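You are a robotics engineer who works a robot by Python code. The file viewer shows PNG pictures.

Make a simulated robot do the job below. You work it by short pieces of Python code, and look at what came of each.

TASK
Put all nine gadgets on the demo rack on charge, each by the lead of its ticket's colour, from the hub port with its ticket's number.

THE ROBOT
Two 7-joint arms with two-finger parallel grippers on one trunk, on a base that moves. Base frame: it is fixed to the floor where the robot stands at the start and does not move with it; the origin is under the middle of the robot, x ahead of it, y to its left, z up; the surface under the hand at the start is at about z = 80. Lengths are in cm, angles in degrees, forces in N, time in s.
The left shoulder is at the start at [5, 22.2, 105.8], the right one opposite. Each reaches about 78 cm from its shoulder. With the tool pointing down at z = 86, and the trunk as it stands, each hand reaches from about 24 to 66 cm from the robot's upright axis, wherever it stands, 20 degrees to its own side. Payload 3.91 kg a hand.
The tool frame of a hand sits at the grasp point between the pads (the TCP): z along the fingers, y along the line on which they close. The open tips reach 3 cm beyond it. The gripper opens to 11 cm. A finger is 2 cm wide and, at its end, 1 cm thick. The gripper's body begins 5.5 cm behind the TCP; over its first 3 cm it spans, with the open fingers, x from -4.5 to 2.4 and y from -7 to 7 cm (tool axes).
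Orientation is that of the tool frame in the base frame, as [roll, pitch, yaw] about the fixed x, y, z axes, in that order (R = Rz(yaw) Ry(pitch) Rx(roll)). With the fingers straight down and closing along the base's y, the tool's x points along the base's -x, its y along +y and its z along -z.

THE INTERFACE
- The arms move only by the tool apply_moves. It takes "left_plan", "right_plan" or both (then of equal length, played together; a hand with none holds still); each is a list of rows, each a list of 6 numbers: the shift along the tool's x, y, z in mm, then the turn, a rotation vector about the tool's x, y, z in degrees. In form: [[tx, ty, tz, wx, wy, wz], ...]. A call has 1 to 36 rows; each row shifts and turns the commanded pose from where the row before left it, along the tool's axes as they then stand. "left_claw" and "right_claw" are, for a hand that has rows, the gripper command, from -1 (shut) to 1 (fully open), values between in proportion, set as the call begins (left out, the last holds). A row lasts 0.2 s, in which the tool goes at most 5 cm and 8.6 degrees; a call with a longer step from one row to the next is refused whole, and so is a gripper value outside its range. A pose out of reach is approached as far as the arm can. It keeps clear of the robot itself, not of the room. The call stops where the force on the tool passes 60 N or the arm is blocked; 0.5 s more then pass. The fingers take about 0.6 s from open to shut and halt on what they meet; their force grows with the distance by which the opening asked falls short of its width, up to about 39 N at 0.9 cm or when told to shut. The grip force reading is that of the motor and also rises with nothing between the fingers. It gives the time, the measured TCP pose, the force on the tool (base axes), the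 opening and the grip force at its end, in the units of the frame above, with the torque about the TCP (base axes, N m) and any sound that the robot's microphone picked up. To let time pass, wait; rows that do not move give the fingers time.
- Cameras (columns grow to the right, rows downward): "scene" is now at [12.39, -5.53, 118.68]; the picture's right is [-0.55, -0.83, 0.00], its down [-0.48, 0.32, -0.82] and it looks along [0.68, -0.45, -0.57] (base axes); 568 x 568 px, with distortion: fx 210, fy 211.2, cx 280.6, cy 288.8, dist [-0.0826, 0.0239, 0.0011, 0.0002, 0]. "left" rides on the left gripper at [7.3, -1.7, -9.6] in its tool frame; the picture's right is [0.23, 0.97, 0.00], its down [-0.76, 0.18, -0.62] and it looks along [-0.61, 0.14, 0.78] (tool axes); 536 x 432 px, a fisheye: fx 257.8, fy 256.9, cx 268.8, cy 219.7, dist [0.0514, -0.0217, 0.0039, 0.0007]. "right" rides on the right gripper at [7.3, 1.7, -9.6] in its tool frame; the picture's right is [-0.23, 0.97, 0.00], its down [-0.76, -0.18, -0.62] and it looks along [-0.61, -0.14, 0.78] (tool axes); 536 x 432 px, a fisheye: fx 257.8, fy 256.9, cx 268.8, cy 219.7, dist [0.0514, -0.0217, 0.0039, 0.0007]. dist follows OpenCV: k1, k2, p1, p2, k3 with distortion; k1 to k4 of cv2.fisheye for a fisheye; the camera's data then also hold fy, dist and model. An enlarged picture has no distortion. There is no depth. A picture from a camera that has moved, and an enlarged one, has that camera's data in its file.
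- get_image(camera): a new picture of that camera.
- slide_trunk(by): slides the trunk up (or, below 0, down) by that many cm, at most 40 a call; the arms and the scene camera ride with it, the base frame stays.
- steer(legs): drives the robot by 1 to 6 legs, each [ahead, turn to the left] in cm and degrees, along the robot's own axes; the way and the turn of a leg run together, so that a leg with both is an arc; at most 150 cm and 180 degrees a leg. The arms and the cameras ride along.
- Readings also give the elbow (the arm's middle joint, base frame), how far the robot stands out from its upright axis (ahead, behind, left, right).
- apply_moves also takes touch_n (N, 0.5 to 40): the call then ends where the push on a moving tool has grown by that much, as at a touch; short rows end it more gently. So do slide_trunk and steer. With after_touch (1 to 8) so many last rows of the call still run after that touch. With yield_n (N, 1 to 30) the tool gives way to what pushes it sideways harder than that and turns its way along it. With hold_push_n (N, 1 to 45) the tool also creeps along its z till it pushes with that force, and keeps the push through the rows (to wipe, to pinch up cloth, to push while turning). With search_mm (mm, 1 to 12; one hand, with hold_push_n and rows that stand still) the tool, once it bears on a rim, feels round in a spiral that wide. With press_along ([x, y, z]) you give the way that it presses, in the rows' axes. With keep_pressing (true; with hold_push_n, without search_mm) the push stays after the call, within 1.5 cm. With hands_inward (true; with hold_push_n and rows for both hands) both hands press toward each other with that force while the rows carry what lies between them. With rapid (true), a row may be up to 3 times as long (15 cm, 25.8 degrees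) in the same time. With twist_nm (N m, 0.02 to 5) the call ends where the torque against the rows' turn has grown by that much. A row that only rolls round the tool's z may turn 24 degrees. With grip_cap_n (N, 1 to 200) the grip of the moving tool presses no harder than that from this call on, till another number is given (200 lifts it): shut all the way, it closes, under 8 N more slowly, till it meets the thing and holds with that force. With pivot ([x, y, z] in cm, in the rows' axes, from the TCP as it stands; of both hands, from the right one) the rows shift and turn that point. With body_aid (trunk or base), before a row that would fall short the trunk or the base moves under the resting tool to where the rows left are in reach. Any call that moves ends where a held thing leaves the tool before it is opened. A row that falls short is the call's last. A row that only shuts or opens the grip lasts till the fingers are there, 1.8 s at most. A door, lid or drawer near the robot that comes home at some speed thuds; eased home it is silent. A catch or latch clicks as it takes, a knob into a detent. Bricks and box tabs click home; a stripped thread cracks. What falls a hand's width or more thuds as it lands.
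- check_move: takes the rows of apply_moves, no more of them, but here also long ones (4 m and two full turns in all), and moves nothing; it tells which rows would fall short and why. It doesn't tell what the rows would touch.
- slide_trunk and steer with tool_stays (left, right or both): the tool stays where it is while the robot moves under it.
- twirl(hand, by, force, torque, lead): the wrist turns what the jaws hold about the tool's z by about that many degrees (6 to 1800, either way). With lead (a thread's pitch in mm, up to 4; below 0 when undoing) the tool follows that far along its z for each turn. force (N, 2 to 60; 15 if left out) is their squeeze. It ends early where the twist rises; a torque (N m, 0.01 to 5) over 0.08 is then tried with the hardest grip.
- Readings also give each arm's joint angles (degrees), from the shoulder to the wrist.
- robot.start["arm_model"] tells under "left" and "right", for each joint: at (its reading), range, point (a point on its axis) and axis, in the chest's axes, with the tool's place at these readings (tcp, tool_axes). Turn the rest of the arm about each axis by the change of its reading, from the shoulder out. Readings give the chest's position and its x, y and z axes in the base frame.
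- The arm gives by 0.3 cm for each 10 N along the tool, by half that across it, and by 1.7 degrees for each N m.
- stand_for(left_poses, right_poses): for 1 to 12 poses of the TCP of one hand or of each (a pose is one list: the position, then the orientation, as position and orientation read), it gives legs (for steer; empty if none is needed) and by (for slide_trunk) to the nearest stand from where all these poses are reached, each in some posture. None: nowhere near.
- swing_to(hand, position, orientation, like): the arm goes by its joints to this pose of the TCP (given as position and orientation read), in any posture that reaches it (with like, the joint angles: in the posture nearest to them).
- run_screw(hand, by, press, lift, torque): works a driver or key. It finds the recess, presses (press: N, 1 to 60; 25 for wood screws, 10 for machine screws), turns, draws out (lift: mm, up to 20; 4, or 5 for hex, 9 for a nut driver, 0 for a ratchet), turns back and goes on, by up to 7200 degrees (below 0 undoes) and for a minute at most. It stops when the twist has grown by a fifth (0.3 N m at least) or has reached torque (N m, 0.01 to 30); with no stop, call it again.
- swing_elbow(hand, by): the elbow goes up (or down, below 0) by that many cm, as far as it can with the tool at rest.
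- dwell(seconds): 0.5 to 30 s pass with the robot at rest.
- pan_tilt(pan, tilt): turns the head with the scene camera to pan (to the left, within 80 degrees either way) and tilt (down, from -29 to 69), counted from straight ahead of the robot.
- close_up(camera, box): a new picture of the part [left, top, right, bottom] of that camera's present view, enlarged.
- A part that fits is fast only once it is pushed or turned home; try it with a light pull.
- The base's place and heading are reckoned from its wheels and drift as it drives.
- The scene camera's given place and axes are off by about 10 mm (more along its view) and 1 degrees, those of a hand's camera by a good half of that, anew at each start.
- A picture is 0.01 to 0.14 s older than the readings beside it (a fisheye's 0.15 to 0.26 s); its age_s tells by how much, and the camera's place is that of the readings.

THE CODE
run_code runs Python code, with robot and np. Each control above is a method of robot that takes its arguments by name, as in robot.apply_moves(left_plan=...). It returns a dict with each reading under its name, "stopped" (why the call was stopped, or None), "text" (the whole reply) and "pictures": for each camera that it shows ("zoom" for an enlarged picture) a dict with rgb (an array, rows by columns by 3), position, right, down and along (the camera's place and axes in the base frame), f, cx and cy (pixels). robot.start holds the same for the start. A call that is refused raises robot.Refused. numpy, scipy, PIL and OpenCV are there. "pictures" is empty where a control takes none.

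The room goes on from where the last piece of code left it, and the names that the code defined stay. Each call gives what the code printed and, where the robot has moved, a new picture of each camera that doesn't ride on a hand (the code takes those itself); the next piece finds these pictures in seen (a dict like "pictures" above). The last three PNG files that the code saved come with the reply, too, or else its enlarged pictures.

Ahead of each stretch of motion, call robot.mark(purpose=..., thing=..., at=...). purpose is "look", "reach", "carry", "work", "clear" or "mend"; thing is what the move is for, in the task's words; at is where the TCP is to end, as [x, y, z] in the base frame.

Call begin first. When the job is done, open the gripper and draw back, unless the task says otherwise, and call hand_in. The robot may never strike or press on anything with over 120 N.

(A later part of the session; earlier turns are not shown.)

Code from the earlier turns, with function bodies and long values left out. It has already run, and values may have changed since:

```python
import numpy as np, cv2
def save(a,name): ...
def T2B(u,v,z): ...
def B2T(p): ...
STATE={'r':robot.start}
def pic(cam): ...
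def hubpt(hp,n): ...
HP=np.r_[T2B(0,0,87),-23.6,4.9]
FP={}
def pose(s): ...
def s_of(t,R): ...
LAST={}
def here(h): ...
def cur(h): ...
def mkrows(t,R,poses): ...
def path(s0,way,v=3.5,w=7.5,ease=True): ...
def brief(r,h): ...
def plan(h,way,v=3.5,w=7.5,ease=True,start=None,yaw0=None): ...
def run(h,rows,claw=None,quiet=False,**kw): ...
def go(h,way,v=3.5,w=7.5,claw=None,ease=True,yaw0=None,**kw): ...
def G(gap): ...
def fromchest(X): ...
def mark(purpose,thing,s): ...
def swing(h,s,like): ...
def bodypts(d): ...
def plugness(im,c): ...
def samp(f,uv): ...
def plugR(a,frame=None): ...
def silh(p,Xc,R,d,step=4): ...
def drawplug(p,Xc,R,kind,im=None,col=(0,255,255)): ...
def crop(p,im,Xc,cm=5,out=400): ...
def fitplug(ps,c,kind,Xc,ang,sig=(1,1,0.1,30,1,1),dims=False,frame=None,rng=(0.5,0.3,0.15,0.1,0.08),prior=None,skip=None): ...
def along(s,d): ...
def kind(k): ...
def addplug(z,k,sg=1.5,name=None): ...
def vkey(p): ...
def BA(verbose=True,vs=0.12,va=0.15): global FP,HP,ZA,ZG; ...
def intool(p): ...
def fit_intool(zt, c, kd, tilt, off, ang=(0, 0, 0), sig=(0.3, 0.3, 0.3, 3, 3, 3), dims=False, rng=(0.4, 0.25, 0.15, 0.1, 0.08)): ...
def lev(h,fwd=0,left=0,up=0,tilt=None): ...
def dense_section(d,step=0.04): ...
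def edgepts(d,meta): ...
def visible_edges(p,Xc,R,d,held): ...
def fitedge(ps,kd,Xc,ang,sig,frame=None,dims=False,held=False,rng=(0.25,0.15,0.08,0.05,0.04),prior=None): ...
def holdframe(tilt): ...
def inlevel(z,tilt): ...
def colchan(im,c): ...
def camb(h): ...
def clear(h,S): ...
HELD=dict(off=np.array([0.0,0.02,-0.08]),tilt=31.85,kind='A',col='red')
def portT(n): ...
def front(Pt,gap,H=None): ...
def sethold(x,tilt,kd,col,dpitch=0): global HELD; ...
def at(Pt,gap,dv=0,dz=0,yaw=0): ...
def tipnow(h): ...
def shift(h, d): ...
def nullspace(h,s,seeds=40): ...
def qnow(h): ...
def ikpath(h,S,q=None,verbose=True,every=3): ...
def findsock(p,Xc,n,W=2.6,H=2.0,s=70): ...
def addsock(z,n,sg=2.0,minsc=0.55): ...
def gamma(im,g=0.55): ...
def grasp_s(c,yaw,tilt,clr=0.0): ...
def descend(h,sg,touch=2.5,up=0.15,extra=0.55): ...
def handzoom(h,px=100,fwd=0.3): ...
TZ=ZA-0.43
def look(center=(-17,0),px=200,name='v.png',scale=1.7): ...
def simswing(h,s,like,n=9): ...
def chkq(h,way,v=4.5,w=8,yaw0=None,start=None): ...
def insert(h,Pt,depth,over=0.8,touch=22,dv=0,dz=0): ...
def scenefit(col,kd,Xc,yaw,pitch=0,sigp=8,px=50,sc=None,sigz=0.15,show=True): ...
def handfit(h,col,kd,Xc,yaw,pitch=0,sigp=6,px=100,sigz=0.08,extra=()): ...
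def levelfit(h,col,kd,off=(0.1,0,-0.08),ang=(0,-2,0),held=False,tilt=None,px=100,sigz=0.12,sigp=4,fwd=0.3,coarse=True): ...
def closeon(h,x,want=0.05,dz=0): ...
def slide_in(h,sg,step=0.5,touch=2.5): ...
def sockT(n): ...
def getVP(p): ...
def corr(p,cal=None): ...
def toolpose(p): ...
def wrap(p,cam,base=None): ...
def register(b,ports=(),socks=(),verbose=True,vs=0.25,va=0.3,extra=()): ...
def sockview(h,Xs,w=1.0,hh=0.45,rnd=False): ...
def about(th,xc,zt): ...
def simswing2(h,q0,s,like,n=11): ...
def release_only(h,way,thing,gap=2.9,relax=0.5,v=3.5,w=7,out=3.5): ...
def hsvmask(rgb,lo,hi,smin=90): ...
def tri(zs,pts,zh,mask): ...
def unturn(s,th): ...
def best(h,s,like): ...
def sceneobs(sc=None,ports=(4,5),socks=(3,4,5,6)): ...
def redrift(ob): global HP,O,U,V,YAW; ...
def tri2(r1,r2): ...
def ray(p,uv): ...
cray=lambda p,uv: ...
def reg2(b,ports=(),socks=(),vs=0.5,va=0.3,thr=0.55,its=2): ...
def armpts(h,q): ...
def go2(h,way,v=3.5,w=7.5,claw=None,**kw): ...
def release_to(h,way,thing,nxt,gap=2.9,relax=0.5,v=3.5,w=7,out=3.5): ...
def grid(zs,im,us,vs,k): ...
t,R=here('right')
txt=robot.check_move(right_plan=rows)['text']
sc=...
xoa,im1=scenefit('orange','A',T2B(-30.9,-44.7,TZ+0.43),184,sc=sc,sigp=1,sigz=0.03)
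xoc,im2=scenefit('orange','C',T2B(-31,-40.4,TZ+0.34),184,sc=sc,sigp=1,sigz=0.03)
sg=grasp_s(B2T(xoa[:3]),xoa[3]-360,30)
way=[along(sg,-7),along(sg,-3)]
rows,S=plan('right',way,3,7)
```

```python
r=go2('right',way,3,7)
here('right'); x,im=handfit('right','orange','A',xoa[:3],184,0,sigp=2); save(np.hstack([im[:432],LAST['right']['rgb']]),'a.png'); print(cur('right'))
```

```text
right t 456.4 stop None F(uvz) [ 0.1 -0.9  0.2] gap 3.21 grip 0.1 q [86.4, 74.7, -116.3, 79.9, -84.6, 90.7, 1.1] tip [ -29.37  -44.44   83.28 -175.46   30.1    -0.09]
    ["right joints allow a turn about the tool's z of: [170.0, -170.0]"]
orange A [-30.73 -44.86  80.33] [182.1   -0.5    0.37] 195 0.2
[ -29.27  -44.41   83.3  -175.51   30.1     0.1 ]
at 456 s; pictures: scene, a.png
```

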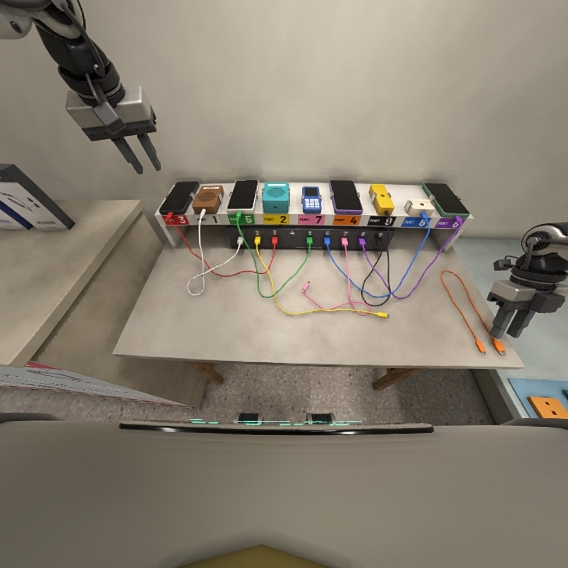

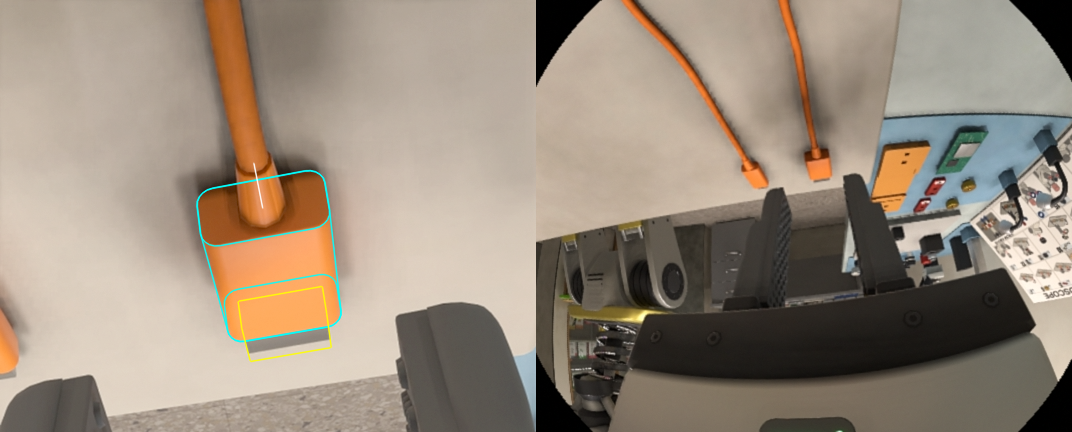

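```python
sg=grasp_s(np.array([-30.6,-44.85,80.5]),182.1-360,30)
r=descend('right',sg)
x,tl,im=levelfit('right','orange','A',ang=(0,0,0),sigp=2); save(im,'a.png')
if abs(x[0]-0.1)<0.45 and abs(x[1])<0.4 and abs(x[3])<8 and abs(x[2]+0.1)<0.15 and cur('right')[2]<80.8:
    r=closeon('right',x,want=0.2)
    x,tl,im=levelfit('right','orange','A',off=(0.15,0,x[2]-0.03),ang=(0,0,0),held=True,sigz=0.03,sigp=1); save(im,'b.png')
```

```text
right t 459.8 stop None F(uvz) [ 0.  -0.6 -0.1] gap 3.21 grip 0.0 q [82.2, 74.6, -116.9, 77.8, -83.3, 86.0, 1.2] tip [ -30.61  -45.01   80.65 -177.81   30.1    -0.  ]
    ["right joints allow a turn about the tool's z of: [170.0, -170.0]", 'a touch in row 11; it went on from row 13']
level fit [ 0.18 -0.1  -0.16 -0.16 -0.3   0.44] 193 0.32 tilt 30.1
right t 460.4 stop None F(uvz) [ 0.4  0.2 -0.8] gap 1.47 grip 39.3 q [82.2, 74.6, -116.9, 78.0, -83.3, 86.0, 1.4] tip [ -30.56  -44.91   80.64 -177.81   30.1    -0.  ]
    ["right joints allow a turn about the tool's z of: [170.0, -170.0]"]
level fit [ 0.24 -0.   -0.22 -0.09 -0.48  0.75] 85 0.23 tilt 30.0
at 460 s; pictures: scene, a.png, b.png
```

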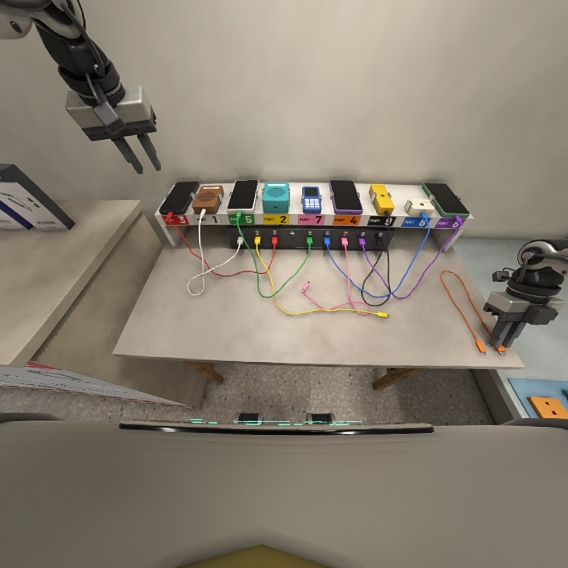

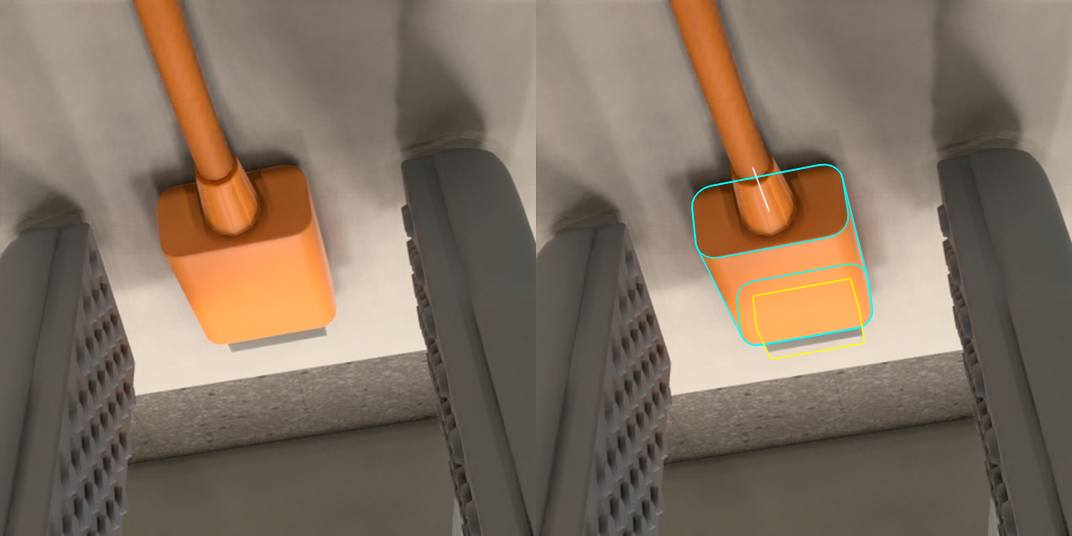

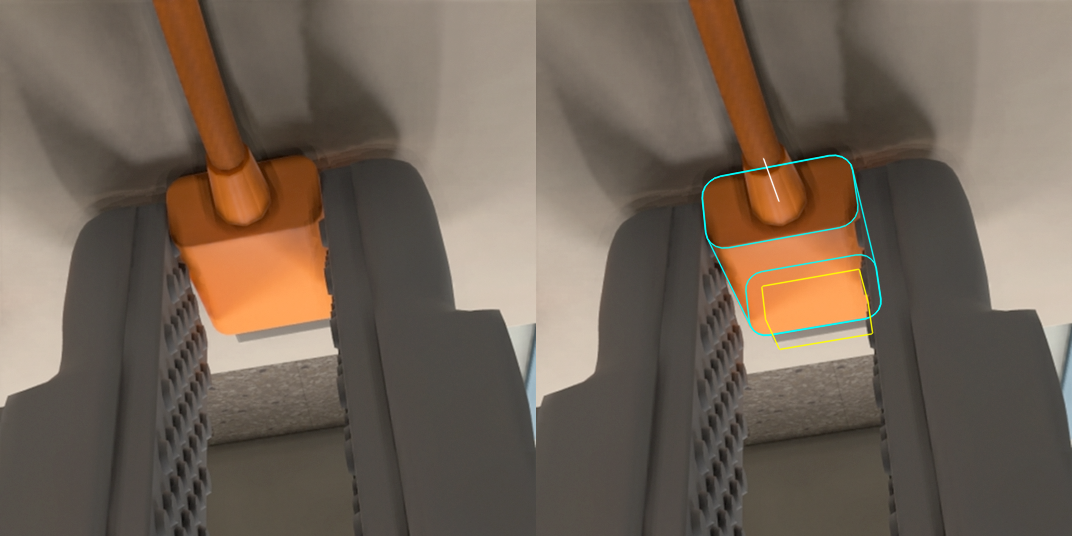

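```python
x2=x.copy(); x2[:3]=[0.17,0,-0.18]; x2[3]=0; x2[5]=0.4; sethold(x2,tl,'A','orange',dpitch=0.8); P=portT(4)
way=[(-31,-43.5,85,-170,28),(-32,-30,88,-135,22),(-31,-12,90,-90,12),(-30,6,94,-35,10),(-29,21,100,15,22)]
rest=[(-19,14,94,10,28),(-9,6.5,88,2,30),at(P,2.2,dz=0.3),at(P,0.7)]
rows,S=plan('right',way+rest,3.5,7.5); clear('right',S); print(len(rows),chkq('right',way)); ikpath('right',S)
```

```text
body max u -3.3, body/camera min z 87.6, tips min z 81.77
38 every row is in reach
  [ -31.  -45.   82. -176.   29.] [  77.   78. -106.   83.  -88.   90.    2.] e0.0 elb [-45. -45. 115.] wr [-20. -44. 101.]
  [ -32.  -39.   87. -156.   25.] [ 71.  84. -92. 107. -97.  97.   3.] e0.0 elb [-48. -45. 116.] wr [-23. -35. 107.]
  [ -32.  -30.   88. -134.   22.] [  71.   78.  -90.  126. -102.   99.    6.] e0.0 elb [-45. -45. 115.] wr [-26. -24. 108.]
  [ -32.  -21.   89. -112.   16.] [  80.   65.  -98.  136. -104.   98.    6.] e0.0 elb [-39. -42. 115.] wr [-29. -15. 110.]
  [-31. -12.  90. -91.  12.] [  89.   47. -105.  137. -101.   92.    3.] e0.0 elb [-32. -36. 117.] wr [-31.  -8. 111.]
  [-31.  -5.  91. -68.  11.] [  97.   29. -108.  133.  -97.   86.   -6.] e0.0 elb [-27. -28. 120.] wr [-32.  -1. 113.]
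  [-30.   3.  93. -46.  10.] [ 102.   15. -106.  126.  -92.   82.  -22.] e0.0 elb [-25. -21. 123.] wr [-33.   5. 115.]
  [-30.   9.  95. -24.  11.] [ 106.    3. -104.  117.  -89.   80.  -42.] e0.0 elb [-25. -15. 125.] wr [-34.  11. 117.]
  [-30.  16.  98.  -2.  15.] [ 109.   -7. -100.  109.  -89.   79.  -62.] e0.0 elb [-26. -10. 127.] wr [-35.  16. 119.]
  [-28.  20.  99.  14.  24.] [ 111.  -11. -100.  106.  -97.   77.  -74.] e0.0 elb [-27.  -8. 128.] wr [-36.  18. 119.]
  [-20.  15.  95.  11.  28.] [ 103.    1. -108.  108. -111.   74.  -76.] e0.0 elb [-25. -14. 124.] wr [-30.  13. 114.]
  [-13.   9.  90.   5.  30.] [  94.   11. -111.  103. -122.   71.  -81.] e0.0 elb [-24. -19. 119.] wr [-24.   8. 109.]
  [-5.  5. 86.  0. 30.] [  85.   13. -109.   85. -125.   65.  -93.] e0.0 elb [-24. -20. 115.] wr [-16.   5. 105.]
  [-3.  5. 85.  0. 30.] [  84.   12. -108.   80. -124.   64.  -96.] e0.0 elb [-24. -20. 114.] wr [-14.   5. 104.]
at 460 s; pictures: scene
```

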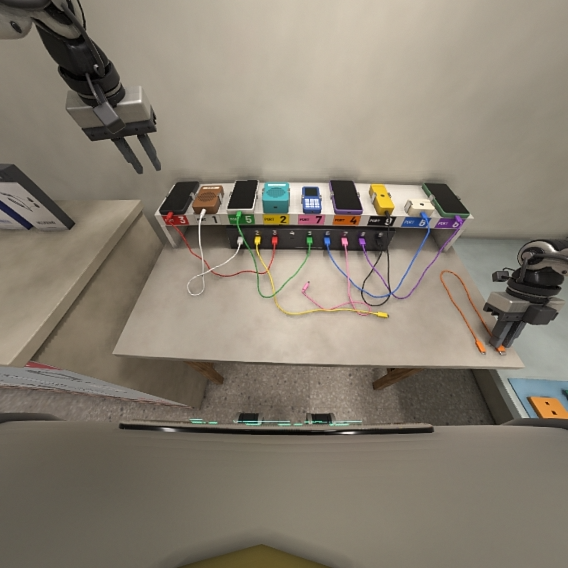

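```python
way=[(-30,-43.8,84,-173,29),(-29.5,-30,87,-140,25),(-30.5,-12,90,-92,14),(-30,6,94,-35,10),(-29,19,99,8,20)]
rows,S=plan('right',way,3.5,7.5); txt=chkq('right',way); print(len(rows),txt); ikpath('right',S,every=4)
if 'every row' in txt:
    mark('carry','orange lead, hub plug',at(P,0))
    r=go('right',way,3.5,7.5)
    here('right'); save(LAST['right']['rgb'],'a.png'); look((-22,-10),200,'v.png',1.5)
```

```text
28 every row is in reach
  [ -30.  -45.   82. -176.   30.] [  77.   77. -106.   81.  -87.   90.    2.] e0.0 elb [-45. -44. 115.] wr [-19. -44. 101.]
  [ -30.  -34.   86. -150.   26.] [ 74.  76. -95. 109. -97.  99.   7.] e0.0 elb [-44. -44. 115.] wr [-21. -29. 106.]
  [ -30.  -23.   88. -122.   21.] [  83.   63. -102.  127. -101.   98.    9.] e0.0 elb [-38. -41. 116.] wr [-26. -16. 109.]
  [-30. -13.  90. -94.  14.] [  91.   45. -108.  135. -100.   92.    6.] e0.0 elb [-31. -35. 118.] wr [-30.  -7. 111.]
  [-30.  -3.  92. -65.  11.] [  99.   25. -108.  131.  -95.   85.   -8.] e0.0 elb [-26. -26. 121.] wr [-32.   1. 113.]
  [-30.   6.  94. -36.  10.] [ 104.   10. -105.  122.  -91.   81.  -31.] e0.0 elb [-25. -18. 124.] wr [-33.   8. 116.]
  [-29.  14.  97.  -8.  15.] [ 109.   -5. -102.  111.  -89.   80.  -56.] e0.0 elb [-26. -11. 127.] wr [-35.  15. 118.]
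  [-29.  19.  99.   8.  20.] [ 111.  -10. -100.  106.  -92.   78.  -69.] e0.0 elb [-27.  -8. 128.] wr [-36.  18. 120.]
right t 466.4 stop None F(uvz) [0.3 0.  0.1] gap 1.47 grip 39.4 q [101.3, -9.6, -93.4, 105.8, -99.6, 88.5, -70.0] tip [-29.07  19.11  99.27   7.83  20.     0.09]
    ["right joints allow a turn about the tool's z of: [250.0, -100.0]"]
at 467 s; pictures: scene, a.png, v.png
```

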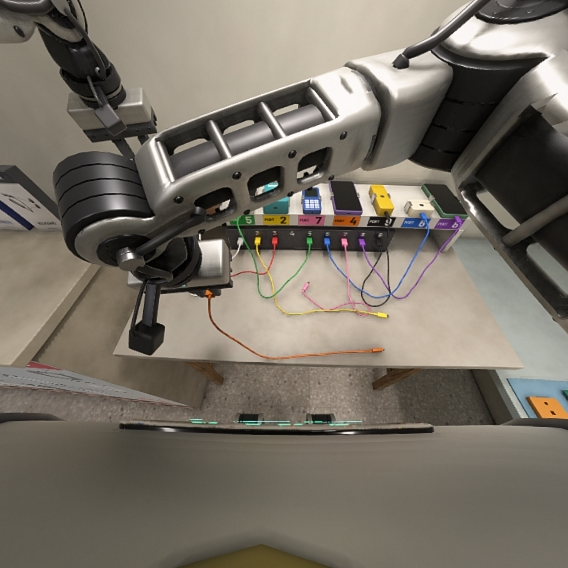

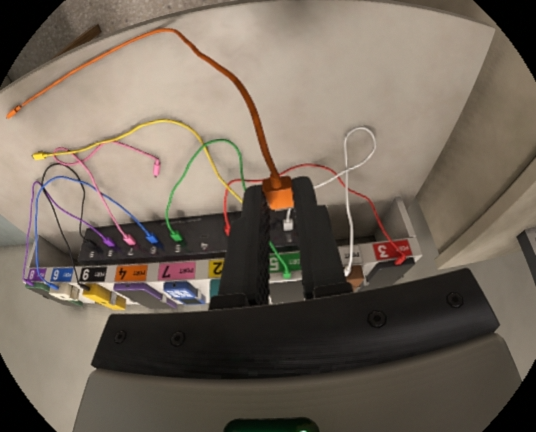

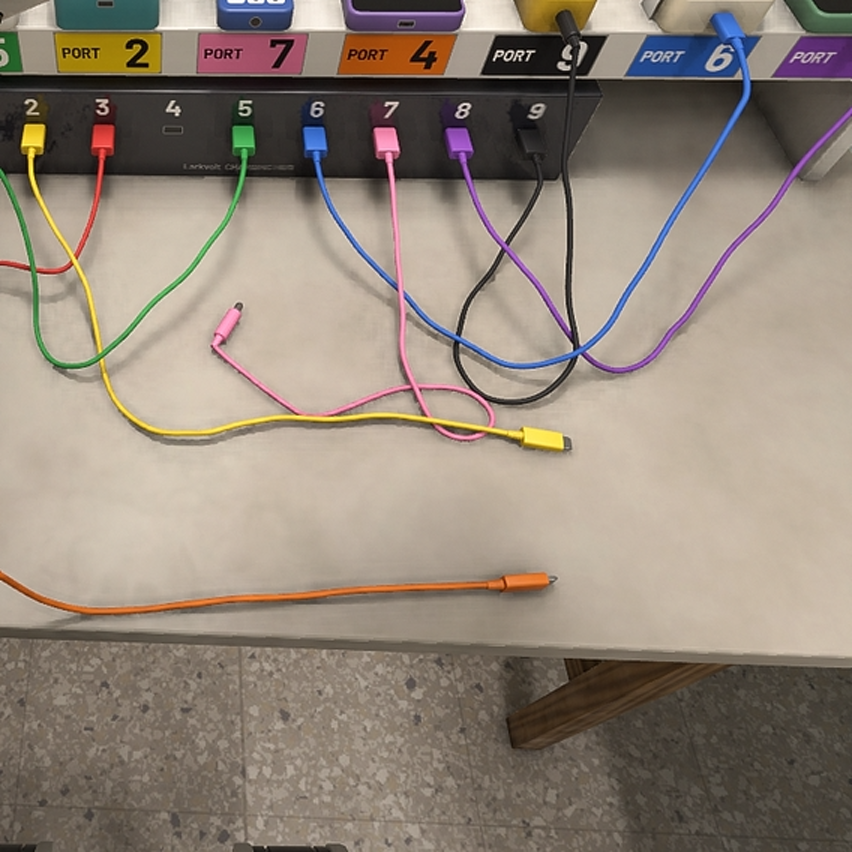

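```python
rest=[(-20,14,97,6,26),(-10,7,90,2,30),at(P,2.4,dz=0.5),at(P,0.7)]
rows,S=plan('right',rest,3,7.5); clear('right',S); txt=chkq('right',rest); print(len(rows),txt)
if 'every row' in txt:
    r=run('right',list(rows)+[[0]*6]*2)
    here('right'); reg2(LAST['right'],ports=(),socks=(4,5,6),vs=0.25,its=1)
    x,tl,im=levelfit('right','orange','A',off=HELD['x'][:3],ang=(0,0,0),held=True,tilt=HELD['tilt'],sigz=0.03,sigp=1); save(im,'a.png')
    print(tipnow('right')-P, cur('right'))
    save(np.hstack([cv2.resize(sockview('right',hubpt(HP,4),1.38,0.63),(562,432)),LAST['right']['rgb']]),'b.png'); look((-22,-5),190,'v.png',1.5)
```

```text
body max u -3.3, body/camera min z 90.5, tips min z 84.72
13 every row is in reach
right t 470.4 stop None F(uvz) [ 0.1 -1.1  0. ] gap 1.47 grip 39.0 q [87.0, 10.7, -112.6, 79.2, -121.3, 60.5, -95.0] tip [-2.74  5.3  85.26  0.5  29.8  -0.35]
    ["right joints allow a turn about the tool's z of: [300.0, -80.0]"]
reg [] [0. 0. 0.] [0. 0. 0.] max err -1.000
level fit [ 0.12  0.01 -0.16 -0.35 -0.81  0.83] 87 0.09 tilt 30.0
[-0.27 -0.04  0.03] [-2.59  5.13 85.24  0.42 29.83 -0.3 ]
at 470 s; pictures: scene, a.png, b.png, v.png
```

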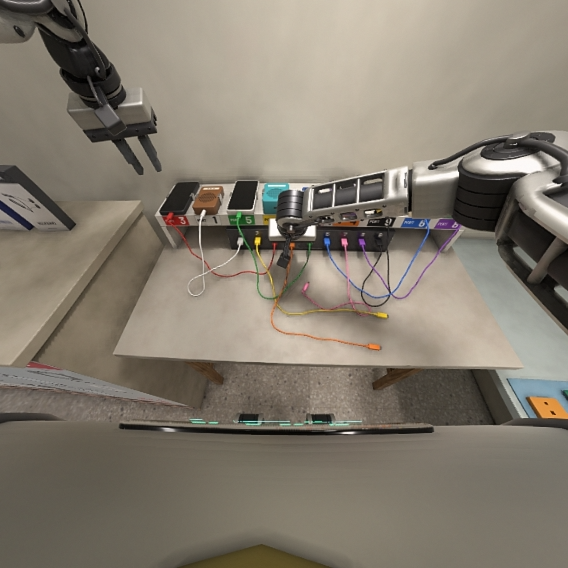

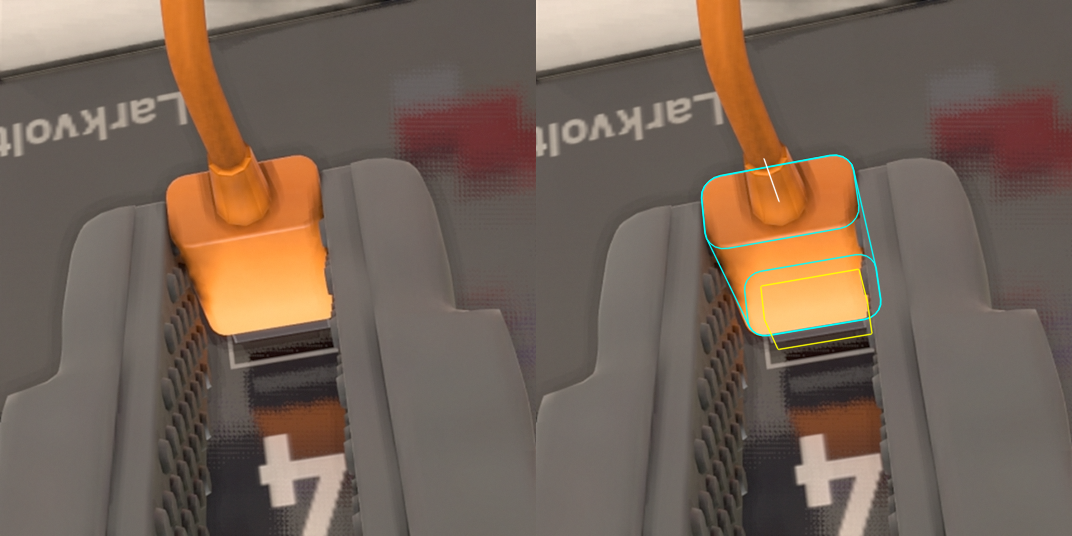

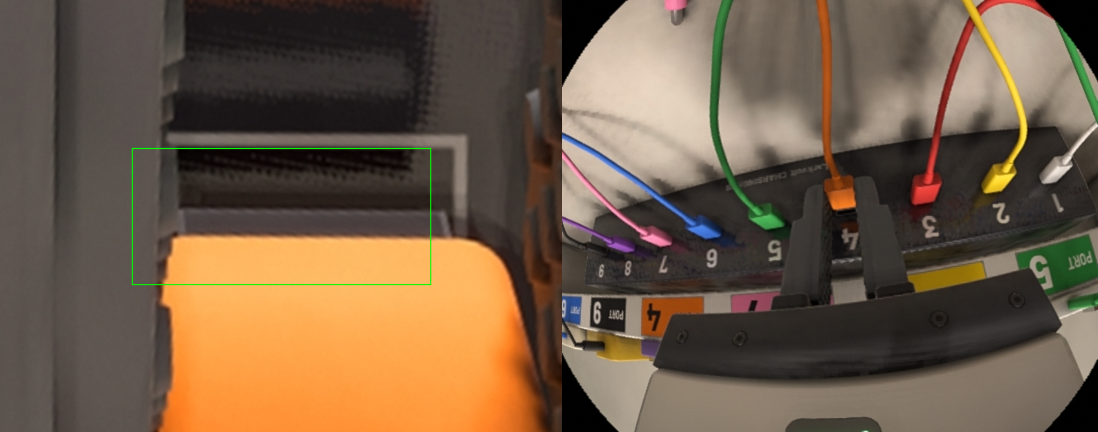

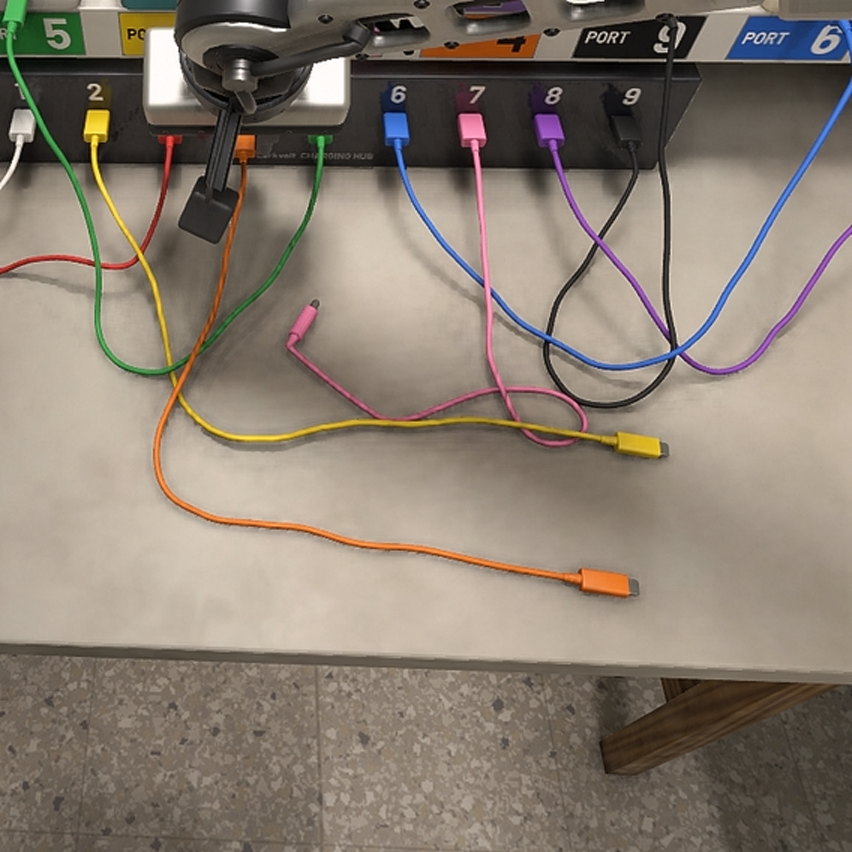

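```python
x2=x.copy(); x2[3]=-0.1; x2[5]=0.5; sethold(x2,tl,'A','orange',dpitch=0.8); mark('work','orange lead, hub plug',at(P,-0.95))
r=insert('right',P,0.95,over=0.9,dv=-0.17,dz=0.03)
here('right'); x,tl,im=levelfit('right','orange','A',off=HELD['x'][:3],ang=(0,0,0),held=True,tilt=HELD['tilt'],sigz=0.03); save(im,'a.png')
sc=pic('scene'); xp,im1=scenefit('pink','B',T2B(-15.2,1,TZ+0.49),-28,sc=sc,sigp=1,sigz=0.03)
xyc,im2=scenefit('yellow','C',T2B(-23.4,-18.2,TZ+0.34),-100,sc=sc,sigp=2,sigz=0.05)
xoc,im3=scenefit('orange','C',T2B(-30.8,-14,TZ+0.34),-98,sc=sc,sigp=2,sigz=0.05); save(np.hstack([im1,im2,im3]),'b.png')
```

```text
right t 473.4 stop None F(uvz) [-12.5  -0.9   0.1] gap 1.47 grip 38.8 q [86.4, 9.2, -112.0, 73.9, -118.3, 59.5, -99.6] tip [-1.35  5.3  85.31  0.16 28.9  -0.61]
    ["right joints allow a turn about the tool's z of: [300.0, -80.0]", 'heard: snap']
   torque [0.09, 0.31, 0.01] tip-port (unregistered) [1.12 0.04 0.03]
level fit [ 0.08  0.01 -0.16 -0.33 -2.48  0.78] 87 0.09 tilt 30.0
pink B [-14.63   1.24  80.56] [-27.88  -1.05  -0.83] 131 0.16
yellow C [-22.86 -18.13  80.42] [-97.89  -2.46   2.97] 163 0.53
orange C [-31.2  -14.31  80.41] [-102.16    0.82    2.37] 166 0.45
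at 473 s; pictures: scene, a.png, b.png
```

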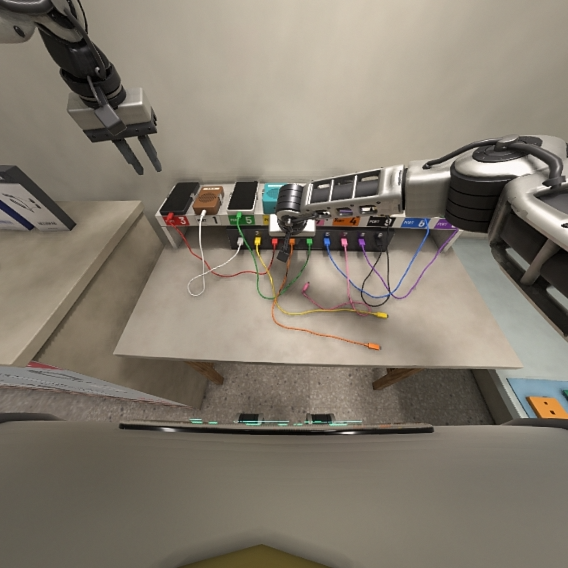

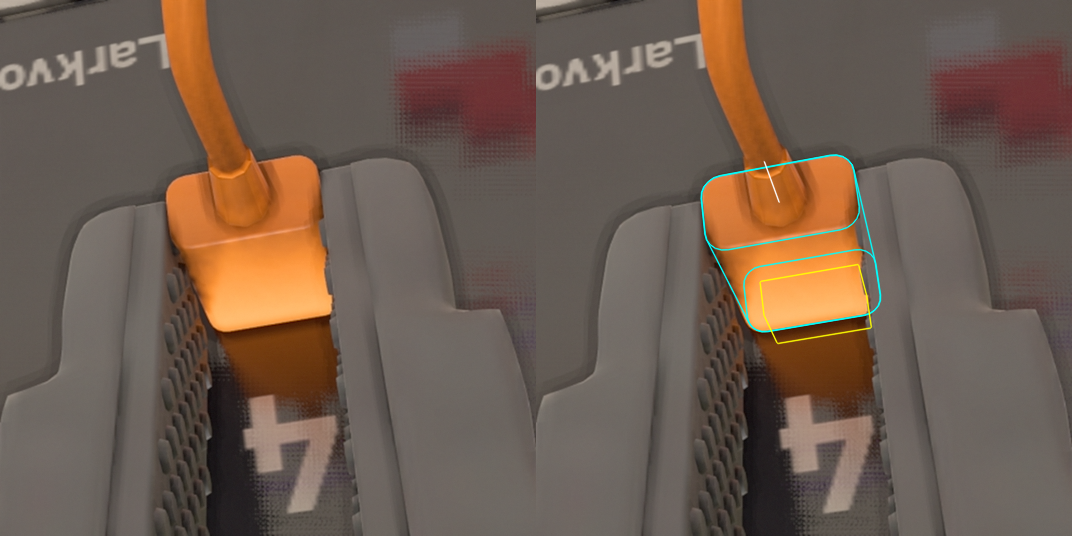

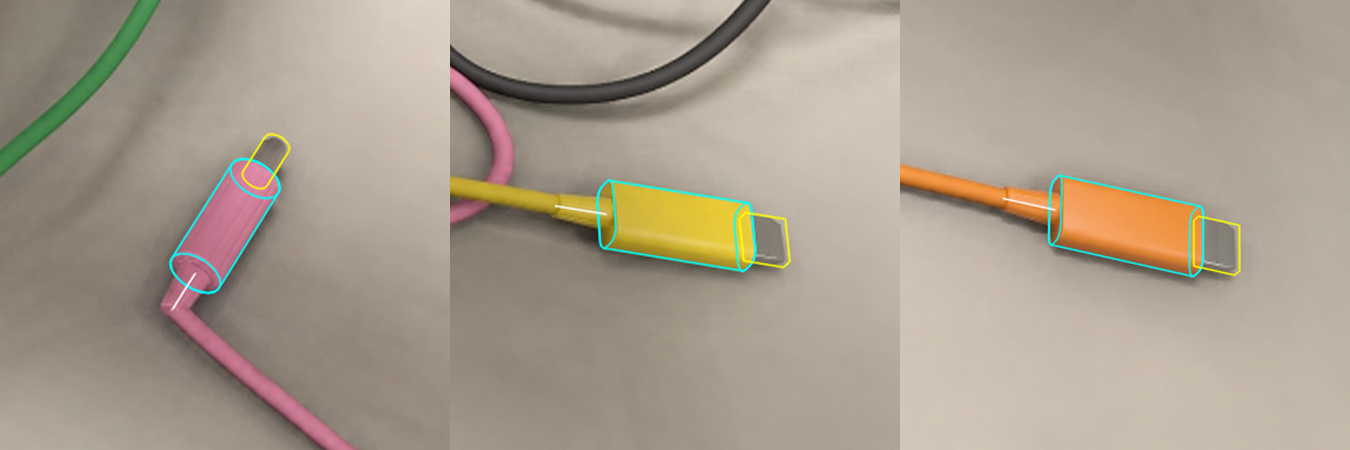

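```python
sg=grasp_s(B2T(xyc[:3]),-98,12); way=[(-11,3,92,-12,24),(-19,-8,93,-55,15),along(sg,-7),along(sg,-3)]
s0=cur('right'); full=[along(s0,-3.5)]+way+[sg]; rows,S=plan('right',full,3.5,7); clear('right',S); ikpath('right',S)
r=release_to('right',way,'orange lead, hub plug','yellow lead, gadget plug',gap=2.7,relax=0.5)
here('right'); x,im=handfit('right','yellow','C',xyc[:3],-98,0,sigp=2); save(np.hstack([im[:432],LAST['right']['rgb']]),'a.png'); print(cur('right'))
```

```text
body max u -2.0, body/camera min z 88.1, tips min z 80.06
  [-2.  5. 87.  0. 29.] [  87.   11. -109.   77. -119.   63. -100.] e0.0 elb [-24. -19. 116.] wr [-12.   5. 106.]
  [-10.   3.  92.  -9.  25.] [  93.   17. -105.   98. -115.   77.  -82.] e0.0 elb [-25. -22. 119.] wr [-19.   5. 112.]
  [-15.  -1.  93. -29.  19.] [  97.   23. -107.  108. -106.   84.  -62.] e0.0 elb [-26. -25. 121.] wr [-22.   2. 113.]
  [-18.  -7.  93. -50.  16.] [  99.   32. -108.  115. -100.   86.  -46.] e0.0 elb [-28. -30. 122.] wr [-22.  -2. 114.]
  [-20. -11.  92. -70.  14.] [  98.   40. -108.  118.  -98.   88.  -30.] e0.0 elb [-30. -33. 121.] wr [-22.  -6. 114.]
  [-22. -14.  90. -91.  12.] [  93.   47. -107.  119.  -99.   88.  -15.] e0.0 elb [-32. -36. 119.] wr [-22. -10. 112.]
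  [-23. -18.  82. -98.  12.] [  78.   52. -105.  114. -111.   83.  -13.] e0.0 elb [-34. -38. 113.] wr [-22. -13. 103.]
  [-23. -18.  80. -98.  12.] [  74.   52. -104.  113. -113.   82.  -14.] e0.0 elb [-34. -38. 112.] wr [-22. -14. 102.]
body max u -2.2, body/camera min z 91.0, tips min z 83.00
right t 478.7 stop None F(uvz) [-0.1  0.7 -0.5] gap 2.69 grip 0.0 q [85.4, 50.8, -111.5, 116.1, -107.1, 81.0, -10.9] tip [-22.9  -17.72  83.09 -98.24  12.3    0.29]
    ["right joints allow a turn about the tool's z of: [190.0, -160.0]"]
yellow C [-22.72 -18.23  80.29] [-98.28  -5.15  -0.42] 143 0.15
[-22.81 -17.79  82.94 -98.19  12.24   0.41]
at 479 s; pictures: scene, a.png
```

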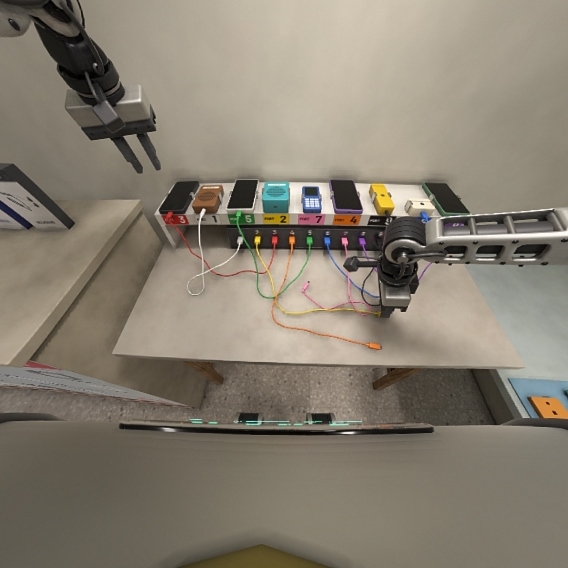

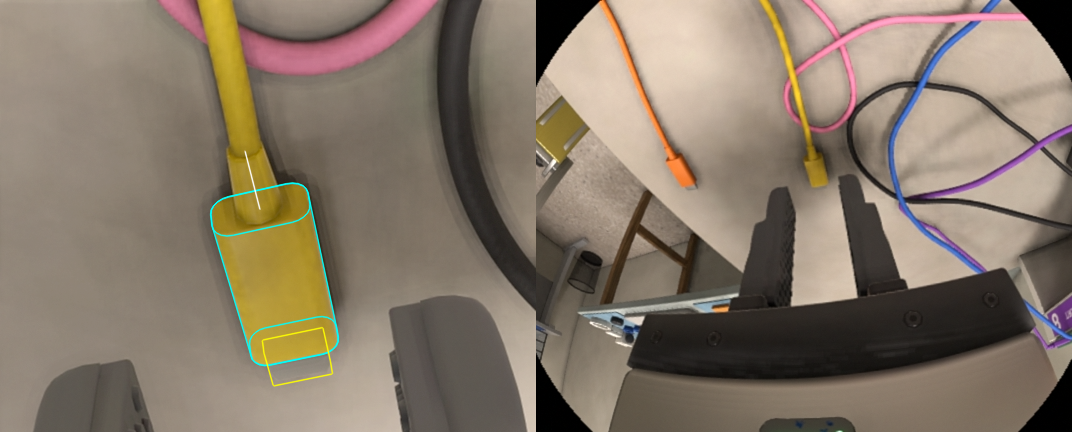

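```python
sg=grasp_s(np.array([-22.95,-18.1,80.4]),-98.2,12)
r=descend('right',sg)
x,tl,im=levelfit('right','yellow','C',off=(0.1,0.2,0.1),ang=(0,-4,0),sigp=3); save(np.hstack([im[:432],LAST['right']['rgb']]),'a.png'); print(cur('right'))
```

```text
right t 481.7 stop None F(uvz) [-0.4 -0.4  0.7] gap 2.69 grip 0.0 q [81.7, 49.7, -112.6, 113.2, -110.3, 77.6, -10.9] tip [-22.8  -17.69  80.26 -98.06  11.8    0.2 ]
    ["right joints allow a turn about the tool's z of: [190.0, -160.0]"]
level fit [ 0.4   0.07  0.29 -0.24 -4.18 -0.29] 142 0.16 tilt 11.8
[-22.8  -17.79  80.24 -98.07  11.85   0.34]
at 482 s; pictures: scene, a.png
```

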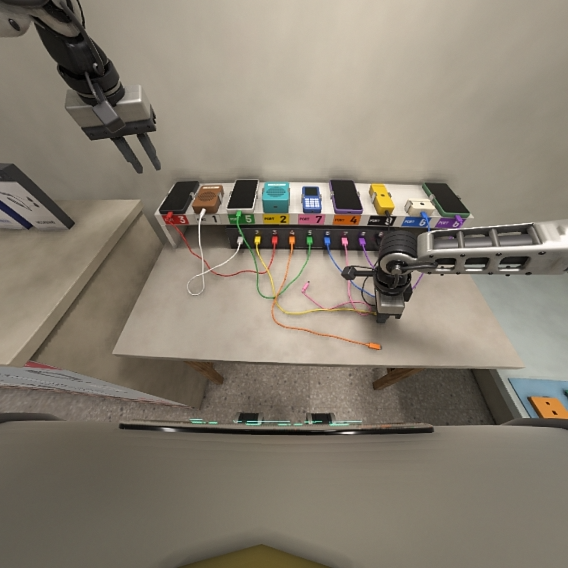

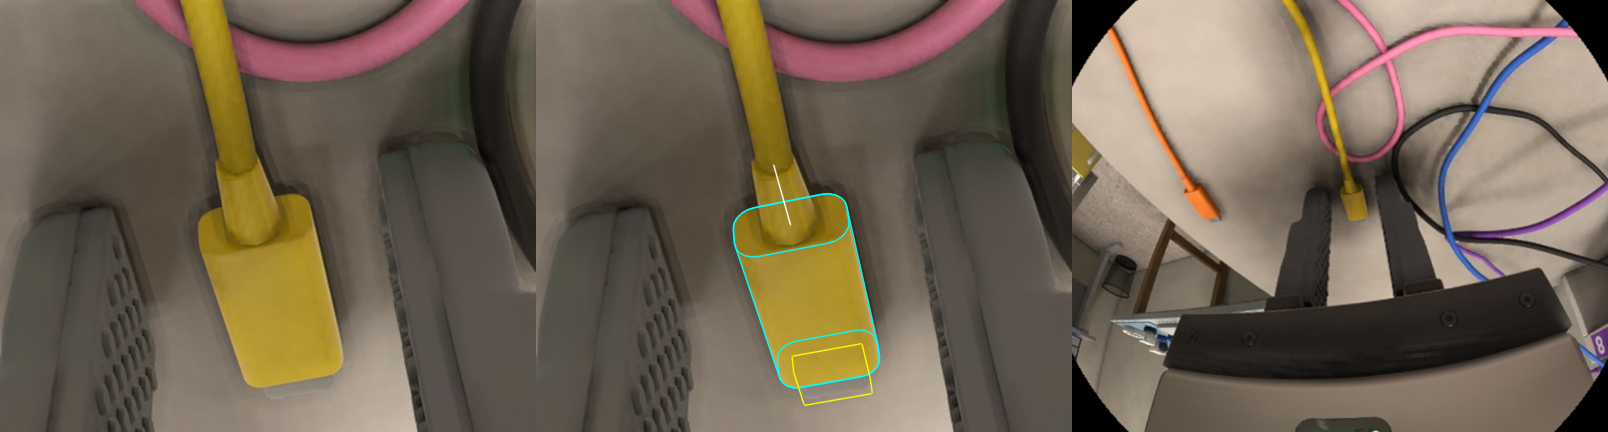

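```python
r=closeon('right',x,want=0.22,dz=0.03)
x,tl,im=levelfit('right','yellow','C',off=(0.22,0,0.24),ang=(0,-4,0),held=True,sigz=0.05,sigp=2); save(im,'a.png')
x2=x.copy(); sethold(x2,tl,'C','yellow',dpitch=1.2); P=sockT(4)
way=[(-23.3,-17,85,-95,12),(-25,-7,93,-65,12),(-22,6,98,-25,13),(-10,9.8,96.5,-3,14),at(P,2.3),at(P,0.7)]
rows,S=plan('right',way,3.2,7.5); clear('right',S); txt=chkq('right',way+[at(P,-1.3)]); print(txt,len(rows)); ikpath('right',S)
```

```text
right t 482.4 stop None F(uvz) [-0.1  0.2  0.4] gap 1.07 grip 39.0 q [81.7, 50.1, -112.6, 113.3, -110.3, 77.5, -11.2] tip [-22.83 -17.86  80.17 -98.06  11.8    0.2 ]
    ["right joints allow a turn about the tool's z of: [190.0, -160.0]"]
level fit [ 0.45  0.01  0.21  0.29 -2.58 -0.16] 51 0.44 tilt 11.8
body max u -15.4, body/camera min z 89.5, tips min z 81.52
every row is in reach 19
  [-23. -18.  82. -98.  12.] [  80.   52. -107.  115. -110.   82.  -13.] e0.0 elb [-34. -38. 114.] wr [-22. -13. 103.]
  [-24. -13.  89. -84.  12.] [  89.   48. -104.  124. -102.   90.  -16.] e0.0 elb [-32. -36. 117.] wr [-25.  -9. 111.]
  [-25.  -6.  94. -62.  12.] [ 100.   33. -106.  125.  -94.   88.  -25.] e0.0 elb [-28. -30. 122.] wr [-27.  -2. 115.]
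  [-24.   2.  97. -39.  13.] [ 107.   19. -105.  117.  -88.   84.  -42.] e0.0 elb [-26. -23. 126.] wr [-27.   5. 118.]
  [-20.   8.  98. -17.  13.] [ 107.   11. -104.  105.  -89.   81.  -68.] e0.0 elb [-25. -19. 126.] wr [-24.   9. 119.]
  [-10.  10.  97.  -3.  14.] [ 100.    7. -102.   83.  -93.   78.  -98.] e0.0 elb [-25. -17. 122.] wr [-16.  10. 118.]
  [-3. 10. 95. -0. 13.] [  94.    1.  -99.   60.  -94.   78. -118.] e0.0 elb [-24. -14. 119.] wr [ -8.  10. 117.]
at 482 s; pictures: scene, a.png
```

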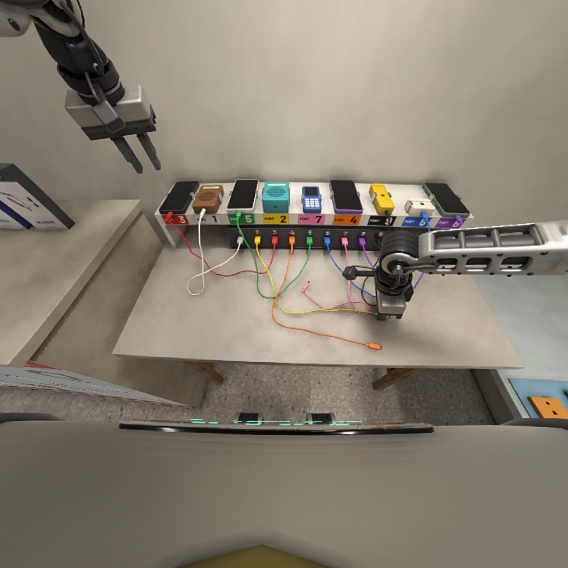

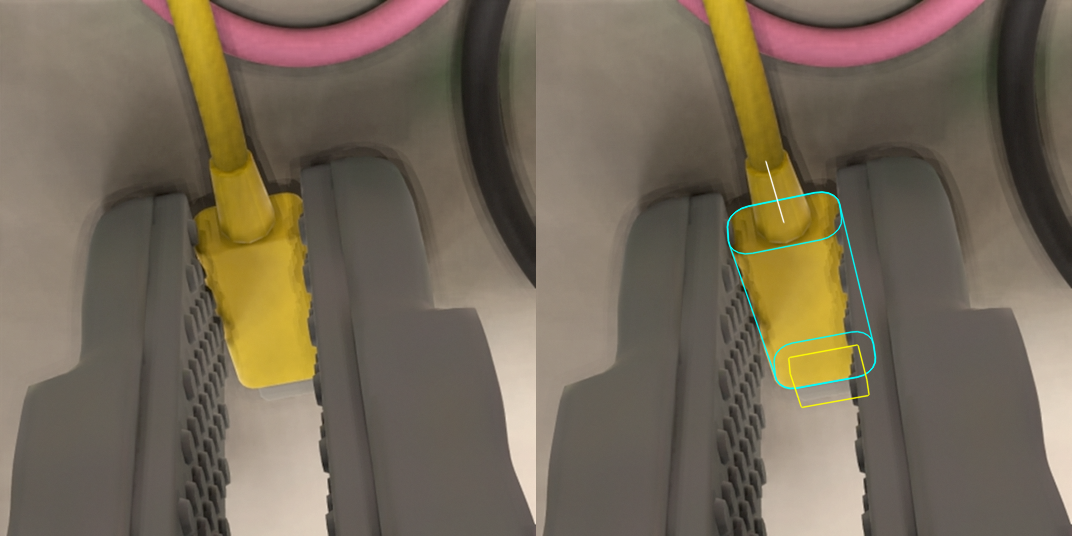

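```python
mark('carry','yellow lead, gadget plug',at(P,0))
r=run('right',list(rows)+[[0]*6]*2)
here('right'); reg2(LAST['right'],socks=(4,5,6),vs=0.3,its=1)
x,tl,im=levelfit('right','yellow','C',off=HELD['x'][:3],ang=(0,-3,0),held=True,tilt=HELD['tilt'],sigz=0.06,sigp=2); save(im,'a.png')
print(tipnow('right')-P, cur('right'))
save(np.hstack([cv2.resize(sockview('right',FP['g4'],0.9,0.35),(562,432)),LAST['right']['rgb']]),'b.png'); look((-20,-2),190,'v.png',1.5)
```

```text
right t 486.7 stop None F(uvz) [ 0.4 -0.4 -0.7] gap 1.08 grip 38.9 q [92.4, 0.8, -96.8, 58.6, -95.7, 79.2, -119.0] tip [-3.    9.99 95.26 -0.33 12.9  -0.1 ]
    ["right joints allow a turn about the tool's z of: [290.0, -50.0]"]
reg ['g5', 'g6'] [-0.12  0.05 -0.03] [-0.24  0.13  0.16] max err 0.018
level fit [ 0.43 -0.02  0.23  0.36 -2.94 -0.23] 61 0.77 tilt 11.8
[-0.6   0.14 -0.22] [-2.94  9.91 95.17  0.01 12.81 -0.24]
at 487 s; pictures: scene, a.png, b.png, v.png
```

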